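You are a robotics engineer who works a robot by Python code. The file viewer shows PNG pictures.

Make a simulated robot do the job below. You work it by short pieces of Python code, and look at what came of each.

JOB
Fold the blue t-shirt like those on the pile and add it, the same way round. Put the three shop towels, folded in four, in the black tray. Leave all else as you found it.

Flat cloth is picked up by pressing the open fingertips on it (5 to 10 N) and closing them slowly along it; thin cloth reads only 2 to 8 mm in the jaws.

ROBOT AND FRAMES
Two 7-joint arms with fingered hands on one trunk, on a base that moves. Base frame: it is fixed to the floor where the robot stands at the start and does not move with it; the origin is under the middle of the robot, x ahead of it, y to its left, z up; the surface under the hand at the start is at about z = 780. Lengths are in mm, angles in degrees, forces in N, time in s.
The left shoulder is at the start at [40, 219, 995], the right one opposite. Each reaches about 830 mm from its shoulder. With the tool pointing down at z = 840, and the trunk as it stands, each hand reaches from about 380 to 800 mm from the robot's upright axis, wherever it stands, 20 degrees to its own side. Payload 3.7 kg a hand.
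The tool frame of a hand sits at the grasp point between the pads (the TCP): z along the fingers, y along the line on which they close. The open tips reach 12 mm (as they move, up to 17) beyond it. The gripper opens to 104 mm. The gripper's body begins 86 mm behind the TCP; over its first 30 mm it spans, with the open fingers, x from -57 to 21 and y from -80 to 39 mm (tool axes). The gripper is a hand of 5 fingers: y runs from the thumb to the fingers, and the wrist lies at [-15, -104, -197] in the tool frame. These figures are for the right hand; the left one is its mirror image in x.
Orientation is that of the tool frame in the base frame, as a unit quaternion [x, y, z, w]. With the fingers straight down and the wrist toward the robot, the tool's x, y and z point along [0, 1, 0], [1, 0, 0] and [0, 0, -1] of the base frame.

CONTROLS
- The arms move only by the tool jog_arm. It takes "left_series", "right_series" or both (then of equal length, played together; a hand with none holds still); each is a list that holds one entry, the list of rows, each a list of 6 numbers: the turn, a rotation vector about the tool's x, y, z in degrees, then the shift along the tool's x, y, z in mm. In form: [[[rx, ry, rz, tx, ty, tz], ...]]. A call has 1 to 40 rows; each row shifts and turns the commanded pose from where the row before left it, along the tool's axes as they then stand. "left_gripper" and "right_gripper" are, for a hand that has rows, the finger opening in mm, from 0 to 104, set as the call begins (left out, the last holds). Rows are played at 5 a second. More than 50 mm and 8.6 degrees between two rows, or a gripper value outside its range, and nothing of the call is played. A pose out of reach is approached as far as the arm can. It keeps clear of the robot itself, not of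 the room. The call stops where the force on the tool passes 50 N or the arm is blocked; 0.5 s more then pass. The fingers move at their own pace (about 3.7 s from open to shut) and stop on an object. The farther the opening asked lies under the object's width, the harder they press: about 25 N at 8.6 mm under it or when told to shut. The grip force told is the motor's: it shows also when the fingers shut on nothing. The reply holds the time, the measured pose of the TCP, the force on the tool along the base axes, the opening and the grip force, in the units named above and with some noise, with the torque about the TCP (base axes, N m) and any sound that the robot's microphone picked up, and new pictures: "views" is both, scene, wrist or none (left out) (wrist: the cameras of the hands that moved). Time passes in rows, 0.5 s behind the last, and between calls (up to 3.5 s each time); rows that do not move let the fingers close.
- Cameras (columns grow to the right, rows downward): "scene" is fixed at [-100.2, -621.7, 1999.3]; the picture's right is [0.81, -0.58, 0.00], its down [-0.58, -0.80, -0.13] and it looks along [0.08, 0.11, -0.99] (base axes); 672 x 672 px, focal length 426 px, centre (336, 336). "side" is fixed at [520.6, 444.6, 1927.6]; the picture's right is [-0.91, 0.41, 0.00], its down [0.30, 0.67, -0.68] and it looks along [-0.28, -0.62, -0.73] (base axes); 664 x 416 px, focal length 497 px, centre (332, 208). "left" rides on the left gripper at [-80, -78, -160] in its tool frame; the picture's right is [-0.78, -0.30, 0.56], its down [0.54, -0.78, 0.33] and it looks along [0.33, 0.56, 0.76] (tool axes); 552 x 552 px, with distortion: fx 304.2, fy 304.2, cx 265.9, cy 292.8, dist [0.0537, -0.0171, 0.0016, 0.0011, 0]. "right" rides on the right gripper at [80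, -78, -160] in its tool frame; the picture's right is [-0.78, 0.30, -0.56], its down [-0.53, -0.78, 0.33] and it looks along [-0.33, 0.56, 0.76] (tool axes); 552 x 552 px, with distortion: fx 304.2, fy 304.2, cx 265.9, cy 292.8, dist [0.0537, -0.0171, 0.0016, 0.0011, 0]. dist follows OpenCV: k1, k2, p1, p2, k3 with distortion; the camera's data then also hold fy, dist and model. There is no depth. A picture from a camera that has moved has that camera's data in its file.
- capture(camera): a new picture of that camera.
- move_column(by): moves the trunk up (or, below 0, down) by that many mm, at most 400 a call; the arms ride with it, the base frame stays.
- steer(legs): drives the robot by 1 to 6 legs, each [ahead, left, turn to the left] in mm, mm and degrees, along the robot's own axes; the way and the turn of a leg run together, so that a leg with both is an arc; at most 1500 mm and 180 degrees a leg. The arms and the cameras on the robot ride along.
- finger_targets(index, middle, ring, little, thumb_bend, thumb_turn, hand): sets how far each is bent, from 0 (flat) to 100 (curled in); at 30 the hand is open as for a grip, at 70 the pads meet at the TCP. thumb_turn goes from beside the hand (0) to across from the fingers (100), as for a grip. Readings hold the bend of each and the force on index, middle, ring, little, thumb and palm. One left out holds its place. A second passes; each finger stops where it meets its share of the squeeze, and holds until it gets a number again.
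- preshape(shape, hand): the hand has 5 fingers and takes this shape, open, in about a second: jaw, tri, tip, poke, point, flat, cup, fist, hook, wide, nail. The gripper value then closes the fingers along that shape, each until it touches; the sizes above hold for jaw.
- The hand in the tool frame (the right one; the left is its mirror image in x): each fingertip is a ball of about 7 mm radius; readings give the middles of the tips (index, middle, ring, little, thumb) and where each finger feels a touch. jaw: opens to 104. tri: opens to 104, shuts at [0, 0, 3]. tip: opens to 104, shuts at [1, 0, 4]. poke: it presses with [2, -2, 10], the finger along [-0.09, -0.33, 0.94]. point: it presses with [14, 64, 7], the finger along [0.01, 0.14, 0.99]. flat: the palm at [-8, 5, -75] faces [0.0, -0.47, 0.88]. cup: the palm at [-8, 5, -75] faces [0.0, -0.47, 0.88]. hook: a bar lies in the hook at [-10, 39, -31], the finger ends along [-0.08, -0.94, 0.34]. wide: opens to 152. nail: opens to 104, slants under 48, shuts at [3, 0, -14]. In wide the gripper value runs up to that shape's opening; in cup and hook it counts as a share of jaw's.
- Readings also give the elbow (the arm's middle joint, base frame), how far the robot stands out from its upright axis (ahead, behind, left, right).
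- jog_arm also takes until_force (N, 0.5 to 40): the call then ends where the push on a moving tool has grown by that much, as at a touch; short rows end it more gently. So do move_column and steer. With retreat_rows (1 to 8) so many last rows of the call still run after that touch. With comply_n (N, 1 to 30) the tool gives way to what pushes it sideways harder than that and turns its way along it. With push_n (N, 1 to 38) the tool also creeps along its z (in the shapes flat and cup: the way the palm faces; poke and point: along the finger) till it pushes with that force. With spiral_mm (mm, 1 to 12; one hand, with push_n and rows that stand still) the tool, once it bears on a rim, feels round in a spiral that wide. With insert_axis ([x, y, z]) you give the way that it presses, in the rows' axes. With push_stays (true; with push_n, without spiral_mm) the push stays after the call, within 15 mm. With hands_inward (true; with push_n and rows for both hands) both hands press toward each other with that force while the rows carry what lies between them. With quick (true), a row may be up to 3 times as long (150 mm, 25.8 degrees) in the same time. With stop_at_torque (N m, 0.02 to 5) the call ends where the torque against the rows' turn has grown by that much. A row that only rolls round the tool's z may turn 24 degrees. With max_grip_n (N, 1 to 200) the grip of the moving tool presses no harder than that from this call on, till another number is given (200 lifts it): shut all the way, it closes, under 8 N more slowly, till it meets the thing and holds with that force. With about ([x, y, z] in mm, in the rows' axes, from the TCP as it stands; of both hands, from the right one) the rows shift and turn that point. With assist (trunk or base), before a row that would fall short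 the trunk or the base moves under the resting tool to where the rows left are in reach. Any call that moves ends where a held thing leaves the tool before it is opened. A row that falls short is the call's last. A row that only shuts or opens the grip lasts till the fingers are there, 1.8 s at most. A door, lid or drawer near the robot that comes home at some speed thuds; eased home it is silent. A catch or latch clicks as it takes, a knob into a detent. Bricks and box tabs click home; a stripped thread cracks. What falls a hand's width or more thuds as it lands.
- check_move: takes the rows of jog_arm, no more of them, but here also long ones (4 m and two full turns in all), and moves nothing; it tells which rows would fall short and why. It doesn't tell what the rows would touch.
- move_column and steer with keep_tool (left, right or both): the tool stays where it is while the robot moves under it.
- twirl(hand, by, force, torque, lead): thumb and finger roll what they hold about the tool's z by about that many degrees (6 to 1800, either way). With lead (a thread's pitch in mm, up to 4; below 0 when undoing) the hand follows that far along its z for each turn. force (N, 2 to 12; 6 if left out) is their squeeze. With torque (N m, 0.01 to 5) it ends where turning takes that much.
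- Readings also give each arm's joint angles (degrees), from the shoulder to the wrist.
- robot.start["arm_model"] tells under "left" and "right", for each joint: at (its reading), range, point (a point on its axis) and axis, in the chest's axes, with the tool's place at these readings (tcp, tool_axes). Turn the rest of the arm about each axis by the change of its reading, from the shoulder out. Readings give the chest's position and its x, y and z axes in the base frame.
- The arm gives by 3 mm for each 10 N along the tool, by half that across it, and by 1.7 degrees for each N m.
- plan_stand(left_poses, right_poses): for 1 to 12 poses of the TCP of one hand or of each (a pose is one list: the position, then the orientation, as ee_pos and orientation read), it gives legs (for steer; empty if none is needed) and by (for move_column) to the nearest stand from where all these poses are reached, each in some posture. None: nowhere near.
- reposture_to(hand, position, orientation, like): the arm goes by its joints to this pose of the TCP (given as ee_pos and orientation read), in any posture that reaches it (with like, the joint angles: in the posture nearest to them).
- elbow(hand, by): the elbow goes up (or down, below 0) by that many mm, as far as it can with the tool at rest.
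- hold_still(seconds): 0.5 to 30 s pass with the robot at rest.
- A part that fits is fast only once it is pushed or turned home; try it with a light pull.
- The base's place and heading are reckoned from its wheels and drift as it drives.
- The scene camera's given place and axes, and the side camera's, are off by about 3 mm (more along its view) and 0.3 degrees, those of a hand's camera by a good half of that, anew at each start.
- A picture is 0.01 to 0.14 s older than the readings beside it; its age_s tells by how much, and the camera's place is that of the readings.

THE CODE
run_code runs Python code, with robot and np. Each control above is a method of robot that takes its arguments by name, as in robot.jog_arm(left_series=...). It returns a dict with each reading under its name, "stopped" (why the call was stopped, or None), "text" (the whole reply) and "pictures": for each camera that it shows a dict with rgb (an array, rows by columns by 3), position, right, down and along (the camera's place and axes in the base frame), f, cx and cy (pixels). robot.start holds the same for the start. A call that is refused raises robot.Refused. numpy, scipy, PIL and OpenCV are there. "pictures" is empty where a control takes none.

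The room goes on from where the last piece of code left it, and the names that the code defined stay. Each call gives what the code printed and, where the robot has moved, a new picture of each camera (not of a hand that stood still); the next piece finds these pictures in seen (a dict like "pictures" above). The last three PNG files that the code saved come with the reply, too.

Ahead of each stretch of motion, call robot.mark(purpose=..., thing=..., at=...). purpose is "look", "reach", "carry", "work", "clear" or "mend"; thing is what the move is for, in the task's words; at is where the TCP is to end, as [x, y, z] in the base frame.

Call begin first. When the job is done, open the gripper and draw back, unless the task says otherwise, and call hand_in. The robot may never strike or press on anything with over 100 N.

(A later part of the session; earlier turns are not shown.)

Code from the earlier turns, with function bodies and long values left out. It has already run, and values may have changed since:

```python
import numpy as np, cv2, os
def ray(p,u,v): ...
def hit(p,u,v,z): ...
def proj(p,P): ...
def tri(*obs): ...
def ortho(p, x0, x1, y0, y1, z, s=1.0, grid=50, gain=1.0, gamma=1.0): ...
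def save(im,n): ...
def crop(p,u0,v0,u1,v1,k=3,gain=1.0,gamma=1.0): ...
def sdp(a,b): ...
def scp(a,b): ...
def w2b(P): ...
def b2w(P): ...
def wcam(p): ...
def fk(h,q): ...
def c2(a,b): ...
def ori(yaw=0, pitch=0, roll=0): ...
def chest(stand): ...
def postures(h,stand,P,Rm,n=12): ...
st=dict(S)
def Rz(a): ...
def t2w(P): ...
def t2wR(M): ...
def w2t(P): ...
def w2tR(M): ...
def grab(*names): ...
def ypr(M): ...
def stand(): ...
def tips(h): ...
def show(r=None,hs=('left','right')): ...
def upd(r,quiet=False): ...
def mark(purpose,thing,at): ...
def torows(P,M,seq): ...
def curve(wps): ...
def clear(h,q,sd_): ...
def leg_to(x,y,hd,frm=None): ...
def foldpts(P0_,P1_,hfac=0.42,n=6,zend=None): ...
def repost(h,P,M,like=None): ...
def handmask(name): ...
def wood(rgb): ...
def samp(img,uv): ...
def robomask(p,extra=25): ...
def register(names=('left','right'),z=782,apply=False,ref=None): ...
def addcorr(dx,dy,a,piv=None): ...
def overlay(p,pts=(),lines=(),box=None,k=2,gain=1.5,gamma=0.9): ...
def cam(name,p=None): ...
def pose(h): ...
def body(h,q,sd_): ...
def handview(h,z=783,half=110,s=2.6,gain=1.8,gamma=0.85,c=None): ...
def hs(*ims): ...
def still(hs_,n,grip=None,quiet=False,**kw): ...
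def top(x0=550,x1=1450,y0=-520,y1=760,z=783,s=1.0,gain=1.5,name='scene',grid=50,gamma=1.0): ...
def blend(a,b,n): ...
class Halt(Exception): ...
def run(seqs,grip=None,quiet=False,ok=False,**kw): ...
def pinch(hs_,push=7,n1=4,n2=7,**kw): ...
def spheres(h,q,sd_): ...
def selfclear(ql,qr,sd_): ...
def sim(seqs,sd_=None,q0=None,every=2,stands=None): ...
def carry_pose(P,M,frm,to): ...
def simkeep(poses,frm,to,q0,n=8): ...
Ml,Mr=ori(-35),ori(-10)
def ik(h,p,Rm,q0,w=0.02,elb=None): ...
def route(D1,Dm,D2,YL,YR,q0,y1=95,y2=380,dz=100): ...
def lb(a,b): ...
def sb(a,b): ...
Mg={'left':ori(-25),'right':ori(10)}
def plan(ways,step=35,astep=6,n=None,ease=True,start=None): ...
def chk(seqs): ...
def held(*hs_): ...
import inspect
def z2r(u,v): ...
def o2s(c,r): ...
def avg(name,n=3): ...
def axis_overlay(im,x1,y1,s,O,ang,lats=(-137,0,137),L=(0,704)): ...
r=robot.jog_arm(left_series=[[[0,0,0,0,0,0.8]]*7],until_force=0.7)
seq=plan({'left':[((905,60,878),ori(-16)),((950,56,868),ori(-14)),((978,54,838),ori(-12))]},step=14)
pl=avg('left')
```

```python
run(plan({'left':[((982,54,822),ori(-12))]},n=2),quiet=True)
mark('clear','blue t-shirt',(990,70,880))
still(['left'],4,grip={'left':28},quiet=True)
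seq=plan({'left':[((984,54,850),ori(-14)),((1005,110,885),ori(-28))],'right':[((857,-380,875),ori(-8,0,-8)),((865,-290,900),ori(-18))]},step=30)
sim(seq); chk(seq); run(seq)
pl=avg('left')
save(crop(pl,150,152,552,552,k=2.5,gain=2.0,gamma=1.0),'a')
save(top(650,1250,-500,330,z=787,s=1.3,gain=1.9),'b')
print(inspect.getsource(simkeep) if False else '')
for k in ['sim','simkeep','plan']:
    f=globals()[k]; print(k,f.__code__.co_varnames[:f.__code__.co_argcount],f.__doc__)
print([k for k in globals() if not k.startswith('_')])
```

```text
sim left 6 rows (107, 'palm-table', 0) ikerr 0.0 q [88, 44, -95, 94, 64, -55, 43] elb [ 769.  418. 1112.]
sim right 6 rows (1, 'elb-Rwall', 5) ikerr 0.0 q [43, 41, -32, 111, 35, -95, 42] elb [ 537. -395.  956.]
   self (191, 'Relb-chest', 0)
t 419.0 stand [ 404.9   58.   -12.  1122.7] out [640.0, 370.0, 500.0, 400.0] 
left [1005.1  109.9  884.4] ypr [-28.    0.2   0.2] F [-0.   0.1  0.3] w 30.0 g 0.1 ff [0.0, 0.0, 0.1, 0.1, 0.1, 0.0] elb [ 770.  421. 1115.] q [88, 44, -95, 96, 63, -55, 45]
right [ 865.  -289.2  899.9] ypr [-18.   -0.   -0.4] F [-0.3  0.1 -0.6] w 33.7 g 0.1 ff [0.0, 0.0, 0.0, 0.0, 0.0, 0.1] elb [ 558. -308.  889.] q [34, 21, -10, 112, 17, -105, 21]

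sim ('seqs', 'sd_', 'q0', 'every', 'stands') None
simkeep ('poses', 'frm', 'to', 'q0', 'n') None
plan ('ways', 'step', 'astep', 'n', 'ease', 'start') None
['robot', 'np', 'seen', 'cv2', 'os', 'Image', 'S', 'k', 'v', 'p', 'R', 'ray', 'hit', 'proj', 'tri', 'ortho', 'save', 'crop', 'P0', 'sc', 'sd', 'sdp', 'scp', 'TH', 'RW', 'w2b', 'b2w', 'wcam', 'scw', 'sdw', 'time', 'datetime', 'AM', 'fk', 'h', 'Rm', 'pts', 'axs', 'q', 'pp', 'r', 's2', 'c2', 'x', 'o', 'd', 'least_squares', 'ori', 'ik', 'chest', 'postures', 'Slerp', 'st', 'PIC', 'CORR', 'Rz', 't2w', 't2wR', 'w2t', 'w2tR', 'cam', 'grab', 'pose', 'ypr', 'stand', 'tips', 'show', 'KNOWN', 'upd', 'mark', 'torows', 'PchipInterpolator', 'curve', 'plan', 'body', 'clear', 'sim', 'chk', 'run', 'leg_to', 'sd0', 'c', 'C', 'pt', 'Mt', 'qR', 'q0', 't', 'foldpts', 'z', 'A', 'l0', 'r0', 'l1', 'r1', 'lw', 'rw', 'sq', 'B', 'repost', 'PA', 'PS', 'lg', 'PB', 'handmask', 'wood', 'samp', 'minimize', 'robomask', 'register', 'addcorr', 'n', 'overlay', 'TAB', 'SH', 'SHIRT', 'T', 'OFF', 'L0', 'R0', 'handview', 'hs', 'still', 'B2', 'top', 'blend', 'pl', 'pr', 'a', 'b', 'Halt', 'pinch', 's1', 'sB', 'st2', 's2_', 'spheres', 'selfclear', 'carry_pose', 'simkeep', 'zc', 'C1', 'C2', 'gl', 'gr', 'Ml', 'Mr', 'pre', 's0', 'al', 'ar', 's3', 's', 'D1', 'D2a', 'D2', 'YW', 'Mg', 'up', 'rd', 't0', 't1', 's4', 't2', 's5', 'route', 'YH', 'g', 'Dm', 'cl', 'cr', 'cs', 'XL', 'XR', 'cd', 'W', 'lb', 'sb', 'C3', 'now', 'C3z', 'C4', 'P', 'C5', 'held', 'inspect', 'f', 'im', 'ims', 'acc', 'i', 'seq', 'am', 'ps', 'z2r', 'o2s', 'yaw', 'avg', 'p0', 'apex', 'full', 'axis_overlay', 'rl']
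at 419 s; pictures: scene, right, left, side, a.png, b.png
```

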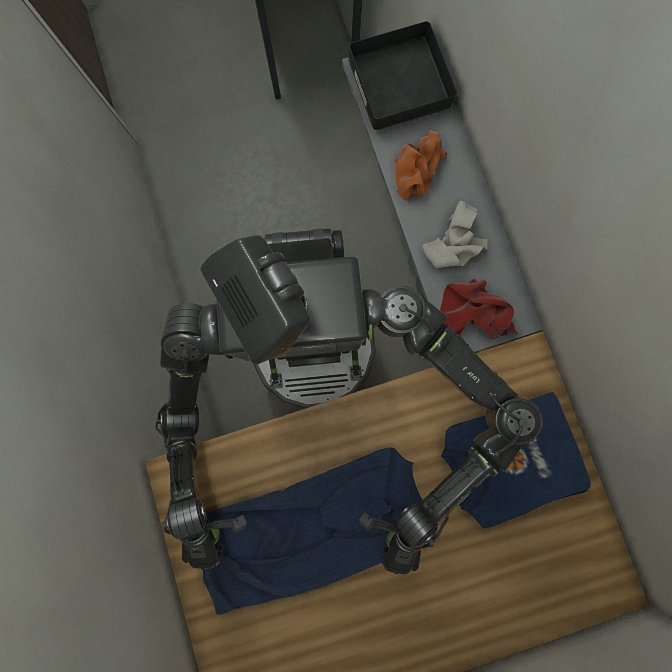

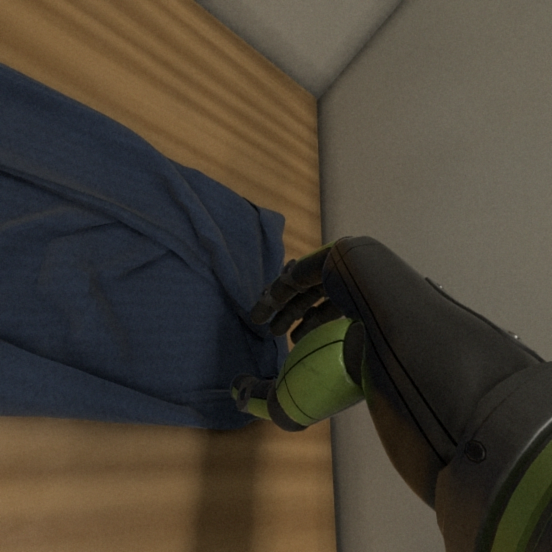

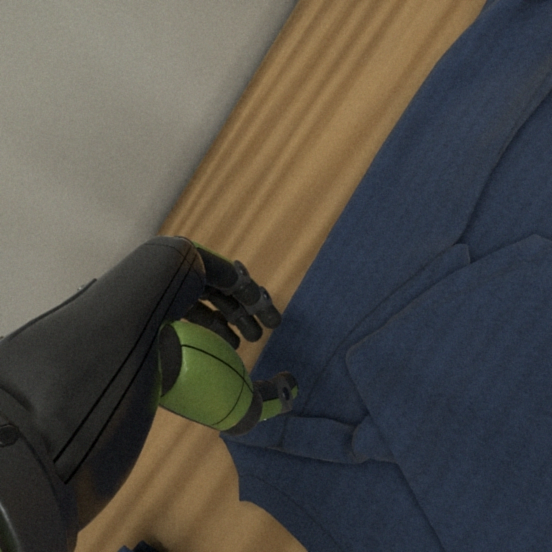

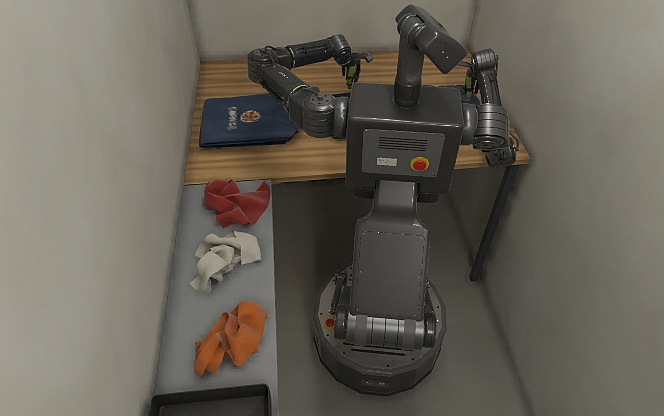

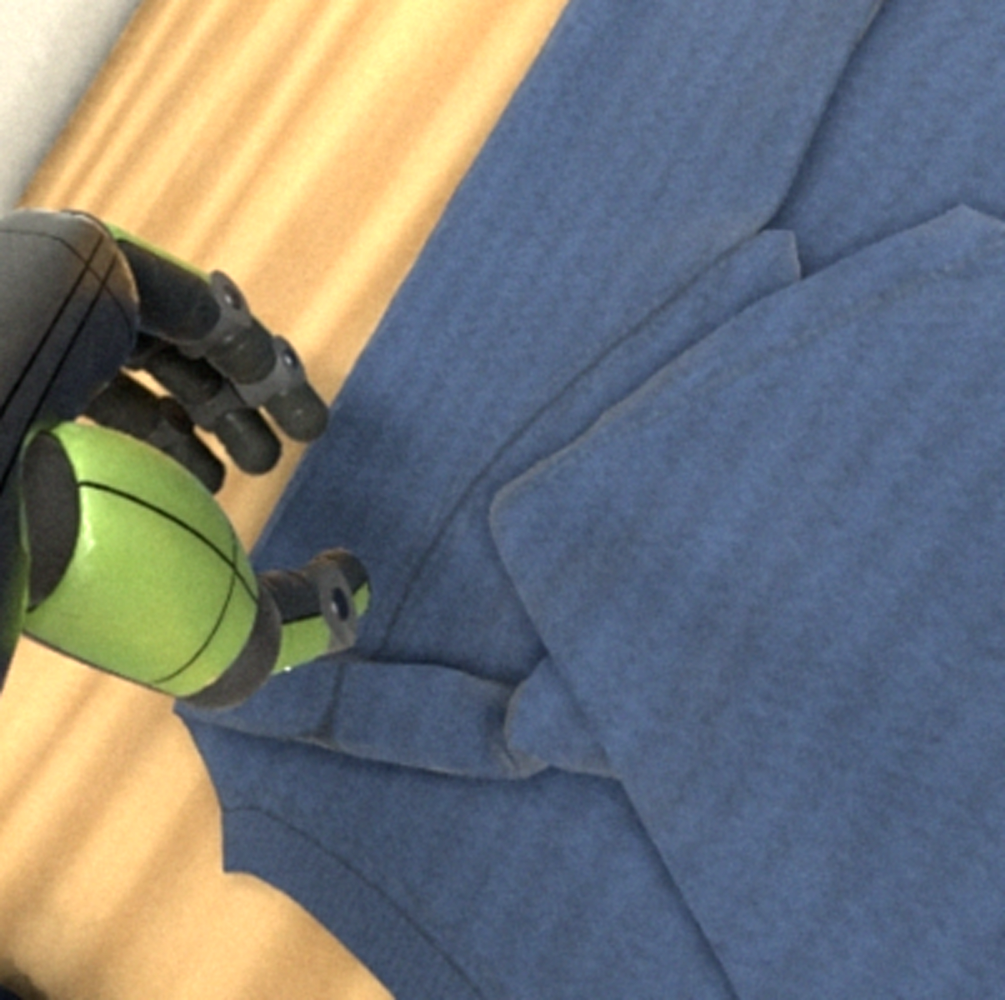

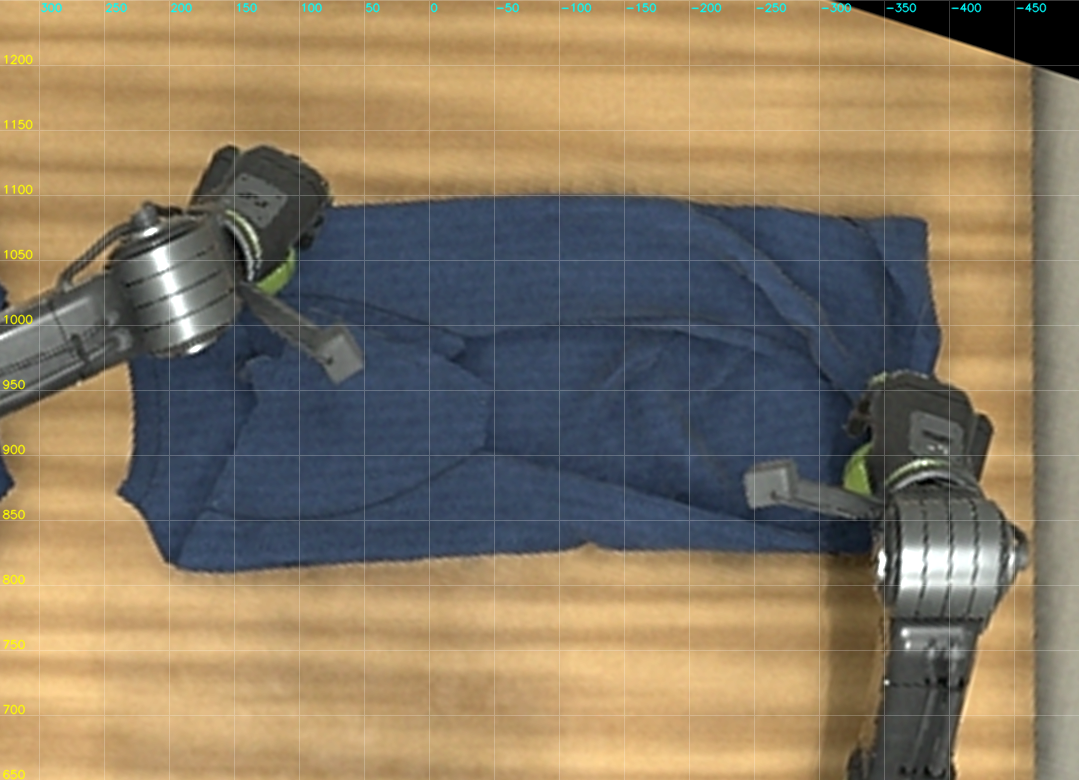

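```python
for k in ['gl','gr','C1','C2','al','ar','zc','D1','D2a','D2','YW','YH','C3','C4','C5','XL','XR']:
    print(k,globals()[k])
print(ypr(Ml),ypr(Mr),ypr(Mg))
import dis
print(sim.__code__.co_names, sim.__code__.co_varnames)
r_=sim(plan({'left':[((1010,120,885),ori(-28))]})); print(type(r_), r_ if not isinstance(r_,dict) else {k:np.round(v) for k,v in r_.items()})
print(st.keys()); print({k:type(v) for k,v in st.items()})
```

```text
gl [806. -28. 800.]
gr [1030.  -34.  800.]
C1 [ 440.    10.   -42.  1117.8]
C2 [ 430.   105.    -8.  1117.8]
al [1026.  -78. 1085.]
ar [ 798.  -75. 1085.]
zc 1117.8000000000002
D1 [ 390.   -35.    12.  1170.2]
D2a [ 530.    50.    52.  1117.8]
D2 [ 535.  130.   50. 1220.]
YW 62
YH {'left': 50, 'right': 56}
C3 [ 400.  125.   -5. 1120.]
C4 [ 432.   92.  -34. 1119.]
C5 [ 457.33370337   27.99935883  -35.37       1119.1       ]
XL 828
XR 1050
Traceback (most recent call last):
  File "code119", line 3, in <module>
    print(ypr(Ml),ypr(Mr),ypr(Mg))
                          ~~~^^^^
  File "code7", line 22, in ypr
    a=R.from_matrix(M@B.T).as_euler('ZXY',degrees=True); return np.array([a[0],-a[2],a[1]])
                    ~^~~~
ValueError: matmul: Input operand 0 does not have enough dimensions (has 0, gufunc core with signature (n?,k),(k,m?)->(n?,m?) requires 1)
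at 419 s; pictures: none, as the robot has not moved
```

```python
print(ypr(Ml),ypr(Mr),Mg)
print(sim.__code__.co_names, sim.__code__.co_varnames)
r_=sim(plan({'left':[((1010,120,885),ori(-28))]})); print(type(r_), r_ if not isinstance(r_,dict) else {k:np.round(v) for k,v in r_.items()})
print(list(st.keys()))
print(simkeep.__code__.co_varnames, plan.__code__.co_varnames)
```

```text
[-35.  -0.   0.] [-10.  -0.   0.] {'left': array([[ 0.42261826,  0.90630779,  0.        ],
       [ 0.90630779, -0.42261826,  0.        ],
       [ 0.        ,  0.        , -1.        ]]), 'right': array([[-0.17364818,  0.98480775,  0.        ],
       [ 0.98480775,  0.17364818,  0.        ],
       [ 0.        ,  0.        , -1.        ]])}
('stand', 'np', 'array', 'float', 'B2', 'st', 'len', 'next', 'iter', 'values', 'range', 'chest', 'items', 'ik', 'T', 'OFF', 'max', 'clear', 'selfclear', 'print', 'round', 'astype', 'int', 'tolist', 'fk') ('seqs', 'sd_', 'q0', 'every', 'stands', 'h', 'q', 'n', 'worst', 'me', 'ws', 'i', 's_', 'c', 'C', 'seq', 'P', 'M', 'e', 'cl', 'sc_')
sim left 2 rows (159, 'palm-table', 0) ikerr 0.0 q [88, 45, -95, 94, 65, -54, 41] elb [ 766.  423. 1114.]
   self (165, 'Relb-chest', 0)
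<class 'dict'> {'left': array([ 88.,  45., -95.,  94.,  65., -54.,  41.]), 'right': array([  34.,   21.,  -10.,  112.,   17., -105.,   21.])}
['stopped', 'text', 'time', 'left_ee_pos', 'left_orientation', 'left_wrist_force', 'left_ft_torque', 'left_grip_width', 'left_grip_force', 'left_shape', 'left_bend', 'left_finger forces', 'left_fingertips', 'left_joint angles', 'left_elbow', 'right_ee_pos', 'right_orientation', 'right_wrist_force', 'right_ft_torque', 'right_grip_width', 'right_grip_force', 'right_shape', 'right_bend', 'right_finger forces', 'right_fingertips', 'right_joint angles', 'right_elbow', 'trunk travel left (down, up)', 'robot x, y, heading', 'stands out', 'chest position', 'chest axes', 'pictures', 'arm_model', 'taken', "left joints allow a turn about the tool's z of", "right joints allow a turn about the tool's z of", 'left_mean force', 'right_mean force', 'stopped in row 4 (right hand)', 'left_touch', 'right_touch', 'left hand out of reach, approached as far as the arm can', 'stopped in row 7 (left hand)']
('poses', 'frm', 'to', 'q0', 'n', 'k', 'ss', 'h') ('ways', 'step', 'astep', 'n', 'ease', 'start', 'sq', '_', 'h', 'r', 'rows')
at 419 s; pictures: none, as the robot has not moved
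```

```python
import io,contextlib,re
def simq(seqs,sd_=None,q0=None):
    b=io.StringIO()
    with contextlib.redirect_stdout(b): q=sim(seqs,sd_,q0)
    t=b.getvalue()
    cl=[int(x) for x in re.findall(r"rows \((-?\d+),",t)]; se=[int(x) for x in re.findall(r"self \((-?\d+),",t)]; ie=[float(x) for x in re.findall(r"ikerr ([\d.]+)",t)]
    return q,t,min(cl),min(se),max(ie)
def go(seqs,grip=None,quiet=False,wall=12,selfc=40,**kw):
    q,t,c,s_,e=simq(seqs)
    if not quiet or c<wall or s_<selfc or e>1.5: print(t,end='')
    if c<wall or s_<selfc or e>1.5: raise Halt('predicted too tight')
    chk(seqs); return run(seqs,grip=grip,quiet=quiet,**kw)
z_=stand()[3]
for yl,yr,S1,S2 in [(-50,-35,(425,110,-5),(452,15,-42)),(-60,-45,(430,120,0),(465,5,-45))]:
    print('=====',yl,yr)
    S1=np.array(S1+(z_,)); S2=np.array(S2+(z_,))
    Ml,Mr=ori(yl),ori(yr)
    stt={h:carry_pose(*pose(h)[:2],stand(),S1) for h in ('left','right')}
    a=plan({'left':[((1050,215,870),Ml),((1062,216,800),Ml)],'right':[((850,100,900),Mr),((826,188,860),Mr),((826,188,800),Mr)]},start=stt)
    q=sim(a,S1)
    s1={h:a[h][-1] for h in a}
    b=plan({'left':[((1062,262,885),Ml),((1062,110,1000),Ml),((1066,-45,1090),Ml)],'right':[((826,234,885),Mr),((826,95,990),Mr),((828,-45,1065),Mr)]},start=s1)
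    q=sim(b,S1,q)
    s2={h:b[h][-1] for h in b}
    q=simkeep(s2,S1,S2,q)
    c=plan({'left':[((1064,-369,825),Ml)],'right':[((826,-339,825),Mr)]},start=s2)
    q=sim(c,S2,q)
```

```text
===== -50 -35
Traceback (most recent call last):
  File "code121", line 19, in <module>
    a=plan({'left':[((1050,215,870),Ml),((1062,216,800),Ml)],'right':[((850,100,900),Mr),((826,188,860),Mr),((826,188,800),Mr)]},start=stt)
  File "code68", line 4, in plan
    sq=_plan(ways,step,astep,n,ease,start)
  File "code7", line 53, in plan
    seg=np.max([np.maximum(np.linalg.norm(np.diff(Ps,axis=0),axis=1)/step,np.degrees((Rs[:-1].inv()*Rs[1:]).magnitude())/astep) for Ps,Rs in W.values()],axis=0)+1e-3
        ~~~~~~^^^^^^^^^^^^^^^^^^^^^^^^^^^^^^^^^^^^^^^^^^^^^^^^^^^^^^^^^^^^^^^^^^^^^^^^^^^^^^^^^^^^^^^^^^^^^^^^^^^^^^^^^^^^^^^^^^^^^^^^^^^^^^^^^^^^^^^^^^^^^^^^^^
ValueError: setting an array element with a sequence. The requested array has an inhomogeneous shape after 1 dimensions. The detected shape was (2,) + inhomogeneous part.
at 419 s; pictures: none, as the robot has not moved
```

```python
for yl,yr,S1,S2 in [(-50,-35,(425,110,-5),(452,15,-42)),(-60,-45,(430,120,0),(465,5,-45))]:
    print('=====',yl,yr)
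    S1=np.array(S1+(z_,)); S2=np.array(S2+(z_,))
    Ml,Mr=ori(yl),ori(yr)
    stt={h:carry_pose(*pose(h)[:2],stand(),S1) for h in ('left','right')}
    a=plan({'left':[((1055,225,885),Ml),((1062,216,860),Ml),((1062,216,800),Ml)],'right':[((850,100,900),Mr),((826,188,860),Mr),((826,188,800),Mr)]},start=stt)
    q=sim(a,S1)
    s1={h:a[h][-1] for h in a}
    b=plan({'left':[((1062,262,885),Ml),((1062,110,1000),Ml),((1066,-45,1090),Ml)],'right':[((826,234,885),Mr),((826,95,990),Mr),((828,-45,1065),Mr)]},start=s1)
    q=sim(b,S1,q)
    s2={h:b[h][-1] for h in b}
    q=simkeep(s2,S1,S2,q)
    c=plan({'left':[((1064,-369,825),Ml)],'right':[((826,-339,825),Mr)]},start=s2)
    q=sim(c,S2,q)
```

```text
===== -50 -35
sim left 16 rows (74, 'palm-table', 15) ikerr 0.0 q [75, 33, -88, 64, 93, -44, -19] elb [ 765.  458. 1054.]
sim right 16 rows (74, 'palm-table', 15) ikerr 0.0 q [83, -14, -108, 88, 58, -100, 135] elb [ 754.  -43. 1083.]
   self (65, 'Lcam-Rcam', 8)
sim left 17 rows (87, 'palm-table', 0) ikerr 8.9 q [106, -19, -85, 8, 104, -69, -18] elb [ 754.  182. 1206.]
sim right 17 rows (87, 'palm-table', 0) ikerr 0.1 q [133, 30, -108, 120, 90, -92, 113] elb [ 645. -271. 1312.]
   self (15, 'Lfore-Rcam', 16)
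sim left 8 rows (276, 'lf-Fwall', 0) ikerr 0.0 q [118, 70, -95, 98, 90, -76, 21] elb [ 908.  295. 1181.]
sim right 8 rows (137, 'elb-Rwall', 0) ikerr 0.0 q [127, -17, -89, 91, 89, -87, 103] elb [ 589. -248. 1302.]
   self (56, 'Lfore-Rcam', 0)
sim left 15 rows (57, 'if-Rwall', 14) ikerr 0.0 q [83, 12, -100, 40, 77, -44, 29] elb [ 893.  -20. 1083.]
sim right 15 rows (-34, 'elb-Rwall', 14) ikerr 0.0 q [88, 21, -107, 99, 47, -66, 87] elb [ 499. -445. 1109.]
   self (59, 'Rwr-head', 0)
===== -60 -45
sim left 15 rows (74, 'palm-table', 14) ikerr 0.0 q [74, 21, -82, 50, 100, -52, -40] elb [ 762.  435. 1041.]
sim right 15 rows (74, 'palm-table', 14) ikerr 0.0 q [88, -11, -112, 90, 68, -100, 149] elb [ 777.  -18. 1105.]
   self (51, 'Lfore-Rcam', 12)
sim left 17 rows (87, 'palm-table', 0) ikerr 32.2 q [106, -22, -89, 10, 115, -67, -28] elb [ 745.  204. 1203.]
sim right 17 rows (87, 'palm-table', 0) ikerr 0.0 q [142, 32, -118, 123, 97, -92, 123] elb [ 650. -248. 1337.]
   self (14, 'Lfore-Rcam', 14)
sim left 8 rows (276, 'lf-Fwall', 1) ikerr 7.3 q [124, 77, -98, 100, 96, -76, 10] elb [ 919.  296. 1169.]
sim right 8 rows (158, 'elb-Rwall', 0) ikerr 4.5 q [133, -22, -90, 88, 96, -87, 110] elb [ 584. -227. 1320.]
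   self (16, 'Lfore-Rcam', 0)
sim left 15 rows (55, 'if-Rwall', 14) ikerr 0.0 q [86, 22, -105, 53, 83, -40, 23] elb [ 934.   -5. 1096.]
sim right 15 rows (-28, 'elb-Rwall', 14) ikerr 0.0 q [86, 15, -104, 99, 45, -76, 95] elb [ 512. -442. 1096.]
   self (45, 'Rfore-head', 0)
at 419 s; pictures: none, as the robot has not moved
```

```python
for yl,yr,S1,S2 in [(-36,-12,(435,105,-8),(465,50,-42))]:
    print('=====',yl,yr)
    S1=np.array(S1+(z_,)); S2=np.array(S2+(z_,))
    Ml,Mr=ori(yl),ori(yr)
    stt={h:carry_pose(*pose(h)[:2],stand(),S1) for h in ('left','right')}
    print(stt['left'][0],stt['right'][0])
    a=plan({'left':[((1060,240,885),Ml),((1062,216,860),Ml),((1062,216,800),Ml)],'right':[((840,60,900),Mr),((826,188,860),Mr),((826,188,800),Mr)]},start=stt)
    q=sim(a,S1)
    s1={h:a[h][-1] for h in a}
    b=plan({'left':[((1062,262,885),Ml),((1062,130,990),Ml),((1064,0,1075),Ml)],'right':[((826,234,885),Mr),((826,112,980),Mr),((827,-5,1052),Mr)]},start=s1)
    q=sim(b,S1,q)
    s2={h:b[h][-1] for h in b}
    q=simkeep(s2,S1,S2,q)
    c=plan({'left':[((1064,-55,1092),Ml),((1064,-369,825),Ml)],'right':[((827,-55,1066),Mr),((826,-339,825),Mr)]},start=s2)
    q=sim(c,S2,q)
```

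```text
===== -36 -12
[1030.17134489  198.30227956  884.4       ] [ 917.97998539 -209.53907506  899.9       ]
sim left 17 rows (74, 'palm-table', 16) ikerr 0.0 q [79, 41, -95, 78, 75, -40, 15] elb [ 776.  476. 1071.]
sim right 17 rows (61, 'elb-Rwall', 2) ikerr 0.0 q [76, -9, -102, 97, 41, -96, 112] elb [ 751.  -92. 1044.]
   self (83, 'Lcam-Rpalm', 14)
sim left 15 rows (88, 'palm-table', 0) ikerr 0.0 q [105, 7, -88, 53, 87, -67, 20] elb [ 811.  294. 1206.]
sim right 15 rows (88, 'palm-table', 0) ikerr 0.0 q [117, 29, -91, 123, 80, -92, 97] elb [ 678. -287. 1254.]
   self (83, 'Lcam-Rpalm', 0)
sim left 8 rows (277, 'sh-table', 6) ikerr 0.0 q [114, 72, -91, 107, 80, -81, 41] elb [ 919.  337. 1170.]
sim right 8 rows (127, 'elb-Rwall', 0) ikerr 0.0 q [123, -10, -89, 101, 84, -75, 87] elb [ 592. -256. 1292.]
   self (40, 'Rwr-head', 7)
sim left 17 rows (59, 'cam-Rwall', 16) ikerr 0.1 q [81, -1, -95, 23, 67, -50, 41] elb [ 856.  -42. 1072.]
sim right 17 rows (-22, 'elb-Rwall', 14) ikerr 0.0 q [92, 30, -111, 98, 56, -44, 57] elb [ 466. -433. 1125.]
   self (45, 'Rwr-head', 0)
at 419 s; pictures: none, as the robot has not moved
```

```python
S1=np.array((435,105,-8,z_)); 
with contextlib.redirect_stdout(io.StringIO()):
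    q=sim(a,S1); qb=sim(b,S1,q)
for S2 in [(440,50,-48),(425,40,-50),(440,20,-42),(420,20,-48),(450,70,-52)]:
    S2=np.array(S2+(z_,)); print('==',S2)
    q=simkeep(s2,S1,S2,qb)
    q=sim(c,S2,q)
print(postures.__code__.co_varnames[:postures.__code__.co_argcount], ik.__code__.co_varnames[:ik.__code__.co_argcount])
```

```text
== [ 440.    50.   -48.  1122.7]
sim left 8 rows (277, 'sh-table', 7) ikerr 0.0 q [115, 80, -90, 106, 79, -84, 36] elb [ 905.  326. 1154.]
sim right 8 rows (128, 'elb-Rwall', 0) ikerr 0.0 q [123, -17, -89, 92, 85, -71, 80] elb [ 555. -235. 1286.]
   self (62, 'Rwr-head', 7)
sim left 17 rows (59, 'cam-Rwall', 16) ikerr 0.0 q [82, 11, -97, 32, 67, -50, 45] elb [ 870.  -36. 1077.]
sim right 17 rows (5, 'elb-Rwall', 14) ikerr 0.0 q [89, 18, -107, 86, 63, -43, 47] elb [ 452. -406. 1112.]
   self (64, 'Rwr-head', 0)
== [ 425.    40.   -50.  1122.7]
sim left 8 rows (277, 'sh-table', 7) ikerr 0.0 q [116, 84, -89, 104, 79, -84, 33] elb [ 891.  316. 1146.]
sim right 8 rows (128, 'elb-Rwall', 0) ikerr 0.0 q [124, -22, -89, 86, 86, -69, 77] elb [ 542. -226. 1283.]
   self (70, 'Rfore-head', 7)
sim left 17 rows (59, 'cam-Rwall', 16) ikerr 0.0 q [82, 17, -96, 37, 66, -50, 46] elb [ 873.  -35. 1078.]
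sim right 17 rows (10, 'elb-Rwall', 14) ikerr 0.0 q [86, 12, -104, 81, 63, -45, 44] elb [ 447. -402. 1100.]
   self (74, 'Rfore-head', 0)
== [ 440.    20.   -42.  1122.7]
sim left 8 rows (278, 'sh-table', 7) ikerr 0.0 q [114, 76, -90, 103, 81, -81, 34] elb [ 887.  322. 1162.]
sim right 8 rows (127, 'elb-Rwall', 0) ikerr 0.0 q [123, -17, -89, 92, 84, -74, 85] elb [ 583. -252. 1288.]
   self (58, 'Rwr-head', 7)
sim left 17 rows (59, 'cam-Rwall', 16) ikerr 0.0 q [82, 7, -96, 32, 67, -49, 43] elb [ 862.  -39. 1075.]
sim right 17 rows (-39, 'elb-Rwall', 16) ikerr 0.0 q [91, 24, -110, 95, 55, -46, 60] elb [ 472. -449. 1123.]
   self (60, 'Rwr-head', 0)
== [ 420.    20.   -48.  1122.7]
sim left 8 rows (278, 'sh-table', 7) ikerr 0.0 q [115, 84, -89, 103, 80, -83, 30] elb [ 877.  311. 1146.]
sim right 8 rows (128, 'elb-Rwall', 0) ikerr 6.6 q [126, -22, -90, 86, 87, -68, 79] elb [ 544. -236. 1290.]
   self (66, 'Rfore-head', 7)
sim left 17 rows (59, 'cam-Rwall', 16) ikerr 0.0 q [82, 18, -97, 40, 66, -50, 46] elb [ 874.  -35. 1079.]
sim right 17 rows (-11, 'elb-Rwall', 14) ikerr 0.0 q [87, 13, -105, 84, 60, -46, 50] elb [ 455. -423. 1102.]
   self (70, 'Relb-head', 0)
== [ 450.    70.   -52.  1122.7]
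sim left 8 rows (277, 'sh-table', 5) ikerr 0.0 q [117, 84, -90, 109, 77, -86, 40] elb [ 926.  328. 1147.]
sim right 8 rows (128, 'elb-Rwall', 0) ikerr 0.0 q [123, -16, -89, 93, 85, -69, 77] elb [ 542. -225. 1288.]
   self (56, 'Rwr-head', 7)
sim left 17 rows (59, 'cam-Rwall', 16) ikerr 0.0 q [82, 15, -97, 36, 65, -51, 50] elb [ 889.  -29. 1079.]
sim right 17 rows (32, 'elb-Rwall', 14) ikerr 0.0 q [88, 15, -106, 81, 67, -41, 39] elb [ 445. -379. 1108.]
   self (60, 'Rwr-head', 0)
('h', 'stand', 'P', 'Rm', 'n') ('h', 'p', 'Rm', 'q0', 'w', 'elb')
at 419 s; pictures: none, as the robot has not moved
```

```python
mark('reach','blue t-shirt',(1062,216,800))
upd(robot.steer(legs=[leg_to(435,105,-8)]),quiet=True)
Ml,Mr=ori(-36),ori(-12)
a=plan({'left':[((1062,235,880),Ml),((1062,216,835),Ml)],'right':[((836,70,895),Mr),((826,186,835),Mr)]})
go(a,grip={'left':34,'right':34})
grab('left','right')
save(hs(handview('left',z=790,half=80,s=3.5),handview('right',z=790,half=80,s=3.5)),'a')
```

```text
sim left 15 rows (109, 'palm-table', 14) ikerr 0.0 q [82, 43, -95, 81, 76, -43, 16] elb [ 778.  485. 1087.]
sim right 15 rows (62, 'elb-Rwall', 2) ikerr 0.0 q [83, -8, -102, 100, 48, -96, 115] elb [ 760.  -92. 1083.]
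   self (83, 'Lcam-Rpalm', 14)
t 424.2 stand [ 437.   108.2   -8.2 1123. ] out [670.0, 370.0, 490.0, 280.0] 
left [1061.8  215.7  835.3] ypr [-36.   -0.1   0.1] F [ 0.  -0.1  0.4] w 34.8 g 0.1 ff [0.1, 0.0, 0.0, 0.0, 0.0, 0.1] elb [ 779.  486. 1090.] q [82, 43, -95, 83, 75, -44, 18]
right [825.8 186.1 835. ] ypr [-11.9  -0.1  -0. ] F [-0.6  0.2 -0.4] w 33.7 g 0.0 ff [0.0, 0.0, 0.0, 0.0, 0.0, 0.0] elb [ 751.  -98. 1029.] q [73, -7, -93, 101, 38, -105, 107]
at 424 s; pictures: scene, right, left, side, a.png
```

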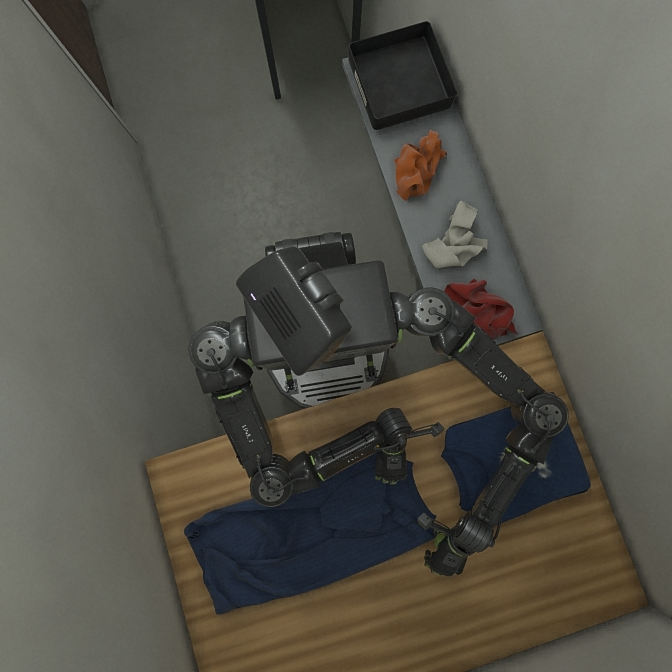

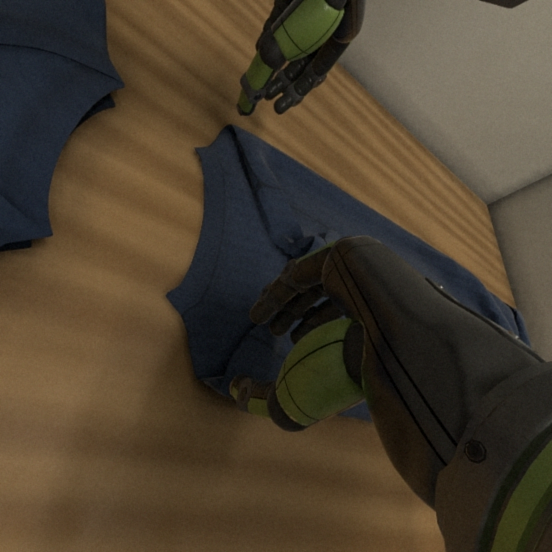

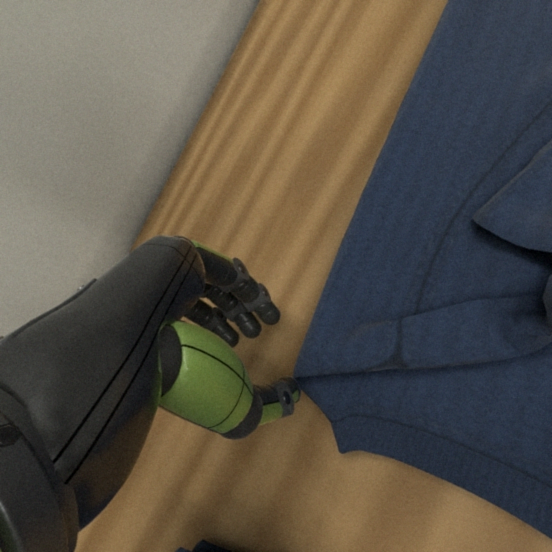

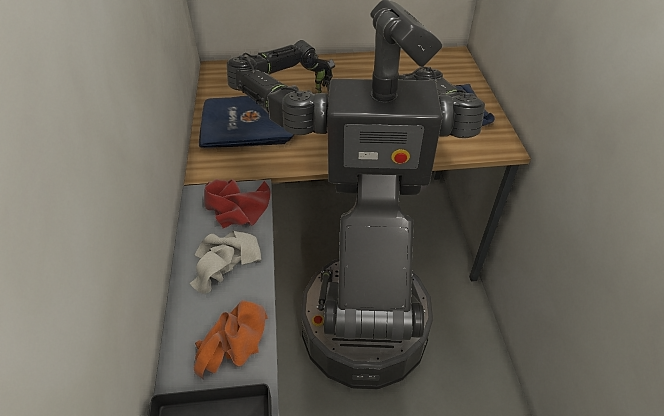

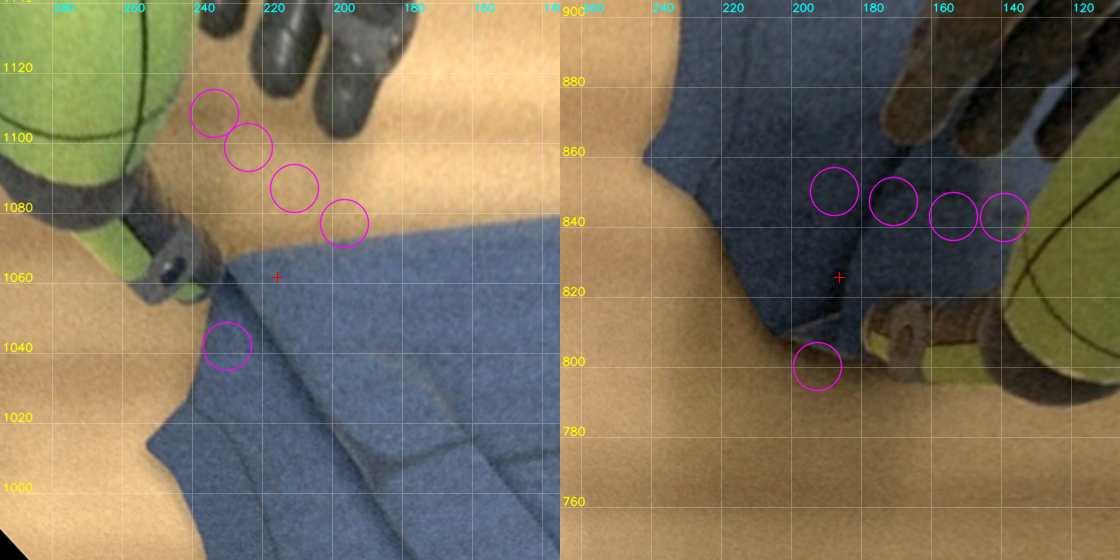

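```python
addcorr(7,-1,0)
go(plan({'left':[((1065,208,803),Ml)],'right':[((827,180,803),Mr)]},step=14),quiet=True)
pinch(['left','right'],push=7)
print(held('left','right'))
mark('work','blue t-shirt',(1064,-369,825))
b=plan({'left':[((1066,222,845),Ml),((1066,256,885),Ml)],'right':[((826,194,845),Mr),((826,228,885),Mr)]},step=16)
go(b)
print(held('left'),held('right'))
save(top(650,1250,-500,400,z=787,s=1.2,gain=1.9),'a')
```

```text
CORR [-7.64 -8.13 -0.37]
  > left_touch: [-, [10.9, 1.5, 12.9], -, -, -]
t 431.9 stand [ 444.   107.2   -8.2 1122. ] out [650.0, 370.0, 480.0, 280.0] 
left [1066.   207.4  793. ] ypr [-36.    0.3   0.3] F [-0.5  0.9  7.7] w 0.0 g 24.9 ff [0.0, 4.5, 0.0, 0.0, 0.1, 0.0] elb [ 788.  476. 1067.] q [78, 41, -95, 80, 70, -40, 20]
right [827.8 179.9 793.2] ypr [-11.9   0.7  -0. ] F [1.  0.3 5.6] w 7.8 g 25.6 ff [0.0, 0.0, 0.0, 0.1, 0.1, 0.0] elb [ 745. -105.  995.] q [66, -6, -96, 100, 30, -103, 106]
True
sim left 9 rows (74, 'palm-table', 0) ikerr 0.0 q [86, 49, -91, 84, 82, -49, 10] elb [ 767.  513. 1106.]
sim right 9 rows (74, 'palm-table', 0) ikerr 0.0 q [92, -16, -99, 95, 57, -97, 115] elb [ 764.  -50. 1129.]
   self (85, 'Lcam-Rpalm', 0)
t 434.4 stand [ 444.   107.2   -8.2 1123.4] out [650.0, 370.0, 520.0, 280.0] 
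left [1065.4  256.2  879.6] ypr [-36.1  -0.3  -0.4] F [ 0.2 -0.3 -0.3] w 0.0 g 25.2 ff [0.0, 0.1, 0.1, 0.1, 0.1, 0.1] elb [ 768.  514. 1105.] q [85, 50, -91, 85, 81, -49, 11]
right [825.4 227.7 881.6] ypr [-11.8  -0.4  -0.1] F [-0.3  0.  -0.6] w 5.9 g 25.2 ff [0.0, 0.1, 0.1, 0.0, 0.1, 0.0] elb [ 763.  -56. 1073.] q [80, -15, -91, 95, 46, -106, 108]
True True
at 435 s; pictures: scene, right, left, side, a.png
```

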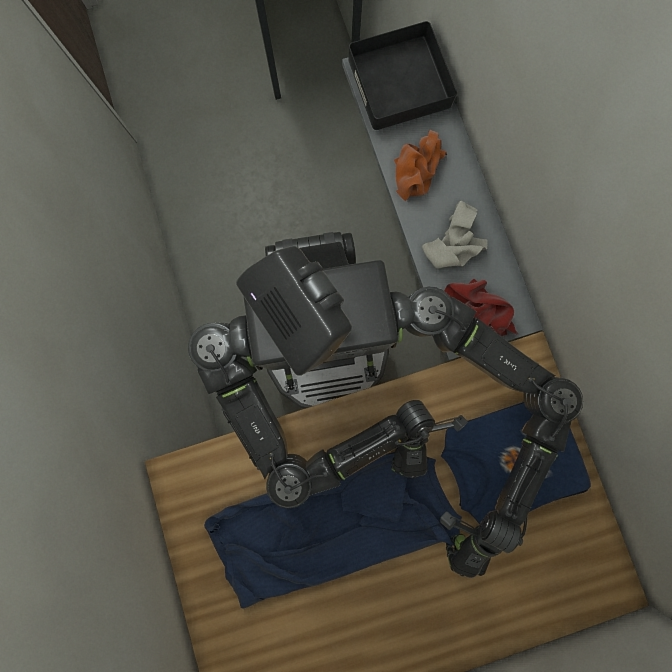

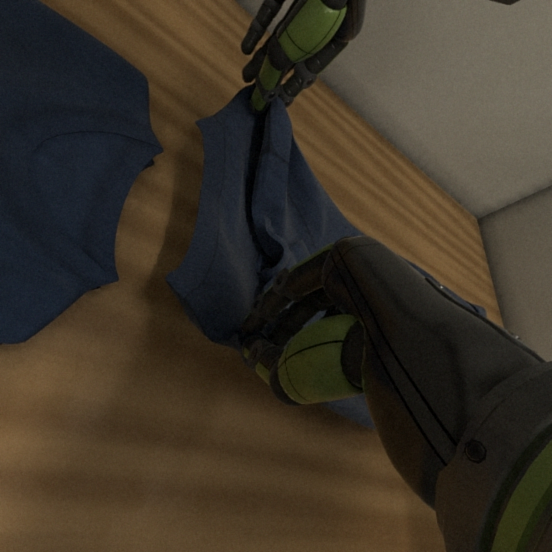

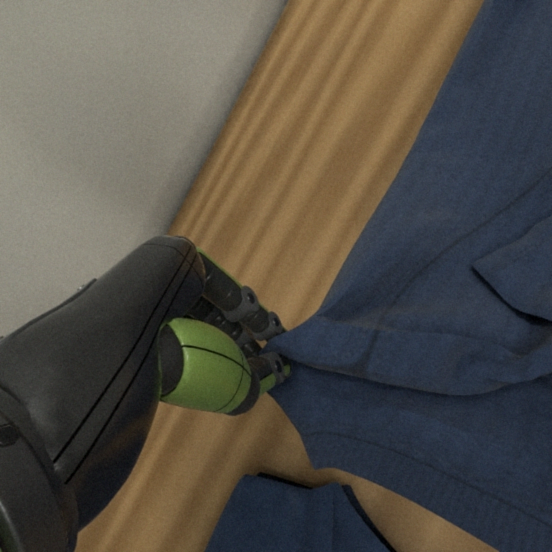

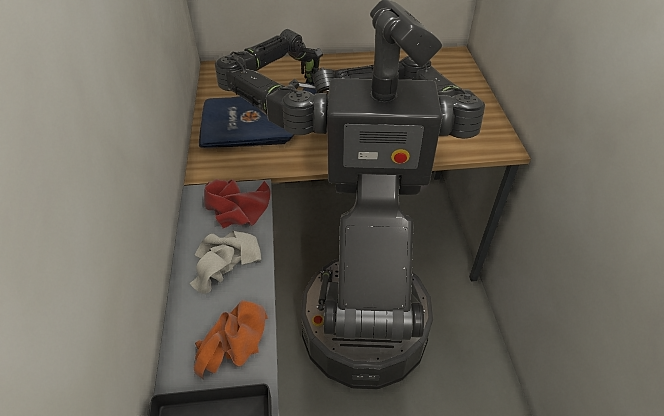

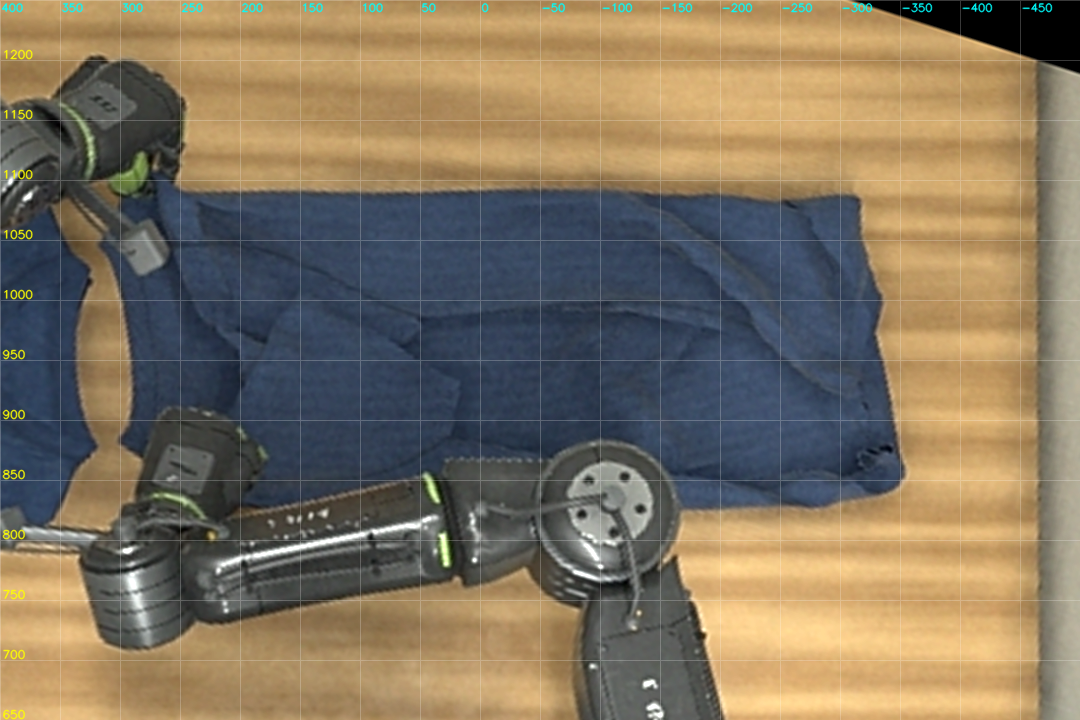

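```python
b=plan({'left':[((1067,135,985),Ml),((1068,5,1078),Ml)],'right':[((827,112,975),Mr),((828,-8,1052),Mr)]},step=28)
q,t,*_=simq(b); print(t)
S1=stand(); S2=np.array((448,60,-49,S1[3]))
s2={h:b[h][-1] for h in b}
q=simkeep(s2,S1,S2,q)
c=plan({'left':[((1068,-55,1100),Ml),((1068,-210,968),Ml),((1068,-356,832),Ml)],'right':[((828,-55,1068),Mr),((828,-195,950),Mr),((828,-324,832),Mr)]},start=s2)
q=sim(c,S2,q)
```

```text
sim left 15 rows (154, 'elb-Lwall', 0) ikerr 0.0 q [105, 8, -86, 55, 86, -68, 22] elb [ 821.  303. 1206.]
sim right 15 rows (123, 'elb-Rwall', 14) ikerr 0.0 q [117, 30, -91, 125, 80, -92, 98] elb [ 682. -290. 1255.]
   self (86, 'Rwr-head', 6)

sim left 8 rows (276, 'lf-Fwall', 0) ikerr 0.0 q [114, 81, -87, 107, 78, -85, 37] elb [ 917.  331. 1152.]
sim right 8 rows (124, 'elb-Rwall', 0) ikerr 0.0 q [123, -15, -89, 94, 84, -70, 79] elb [ 554. -236. 1286.]
   self (58, 'Rwr-head', 7)
sim left 17 rows (72, 'cam-Rwall', 16) ikerr 0.0 q [82, 15, -95, 39, 63, -52, 49] elb [ 892.  -15. 1081.]
sim right 17 rows (17, 'elb-Rwall', 16) ikerr 0.0 q [89, 18, -106, 87, 62, -44, 48] elb [ 454. -396. 1114.]
   self (60, 'Rwr-head', 0)
at 435 s; pictures: none, as the robot has not moved
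```

```python
go(b,quiet=True)
print(held('left'),held('right'))
upd(robot.steer(legs=[leg_to(448,62,-49)],keep_tool='both'))
print(held('left'),held('right'))
c=plan({'left':[((1068,-55,1100),Ml),((1068,-210,968),Ml),((1068,-345,842),Ml)],'right':[((828,-55,1068),Mr),((828,-195,950),Mr),((828,-314,842),Mr)]},step=28)
sim(c)
save(top(650,1250,-500,400,z=787,s=1.2,gain=1.9),'a')
```

```text
True True
t 445.2 stand [ 446.    66.9  -48.9 1122.9] out [490.0, 370.0, 600.0, 280.0] 
left [1067.5    9.3 1077.7] ypr [-36.    0.1   0.1] F [-0.4 -0.4 -0.2] w 0.0 g 24.7 ff [0.0, 0.0, 0.0, 0.0, 0.1, 0.0] elb [ 915.  334. 1153.] q [114, 81, -87, 108, 78, -85, 38]
right [ 828.    -6.3 1050.7] ypr [-11.9  -0.1   0.3] F [-0.1  0.5 -0.6] w 5.9 g 25.0 ff [0.1, 0.1, 0.0, 0.0, 0.0, 0.0] elb [ 574. -254. 1230.] q [110, -16, -80, 95, 74, -83, 77]
True True
sim left 20 rows (83, 'cam-Rwall', 19) ikerr 0.0 q [84, 17, -95, 41, 64, -53, 49] elb [ 895.   -2. 1086.]
sim right 20 rows (23, 'elb-Rwall', 19) ikerr 0.0 q [89, 18, -105, 88, 63, -46, 47] elb [ 452. -389. 1115.]
   self (64, 'Rwr-head', 0)
at 446 s; pictures: scene, right, left, side, a.png
```

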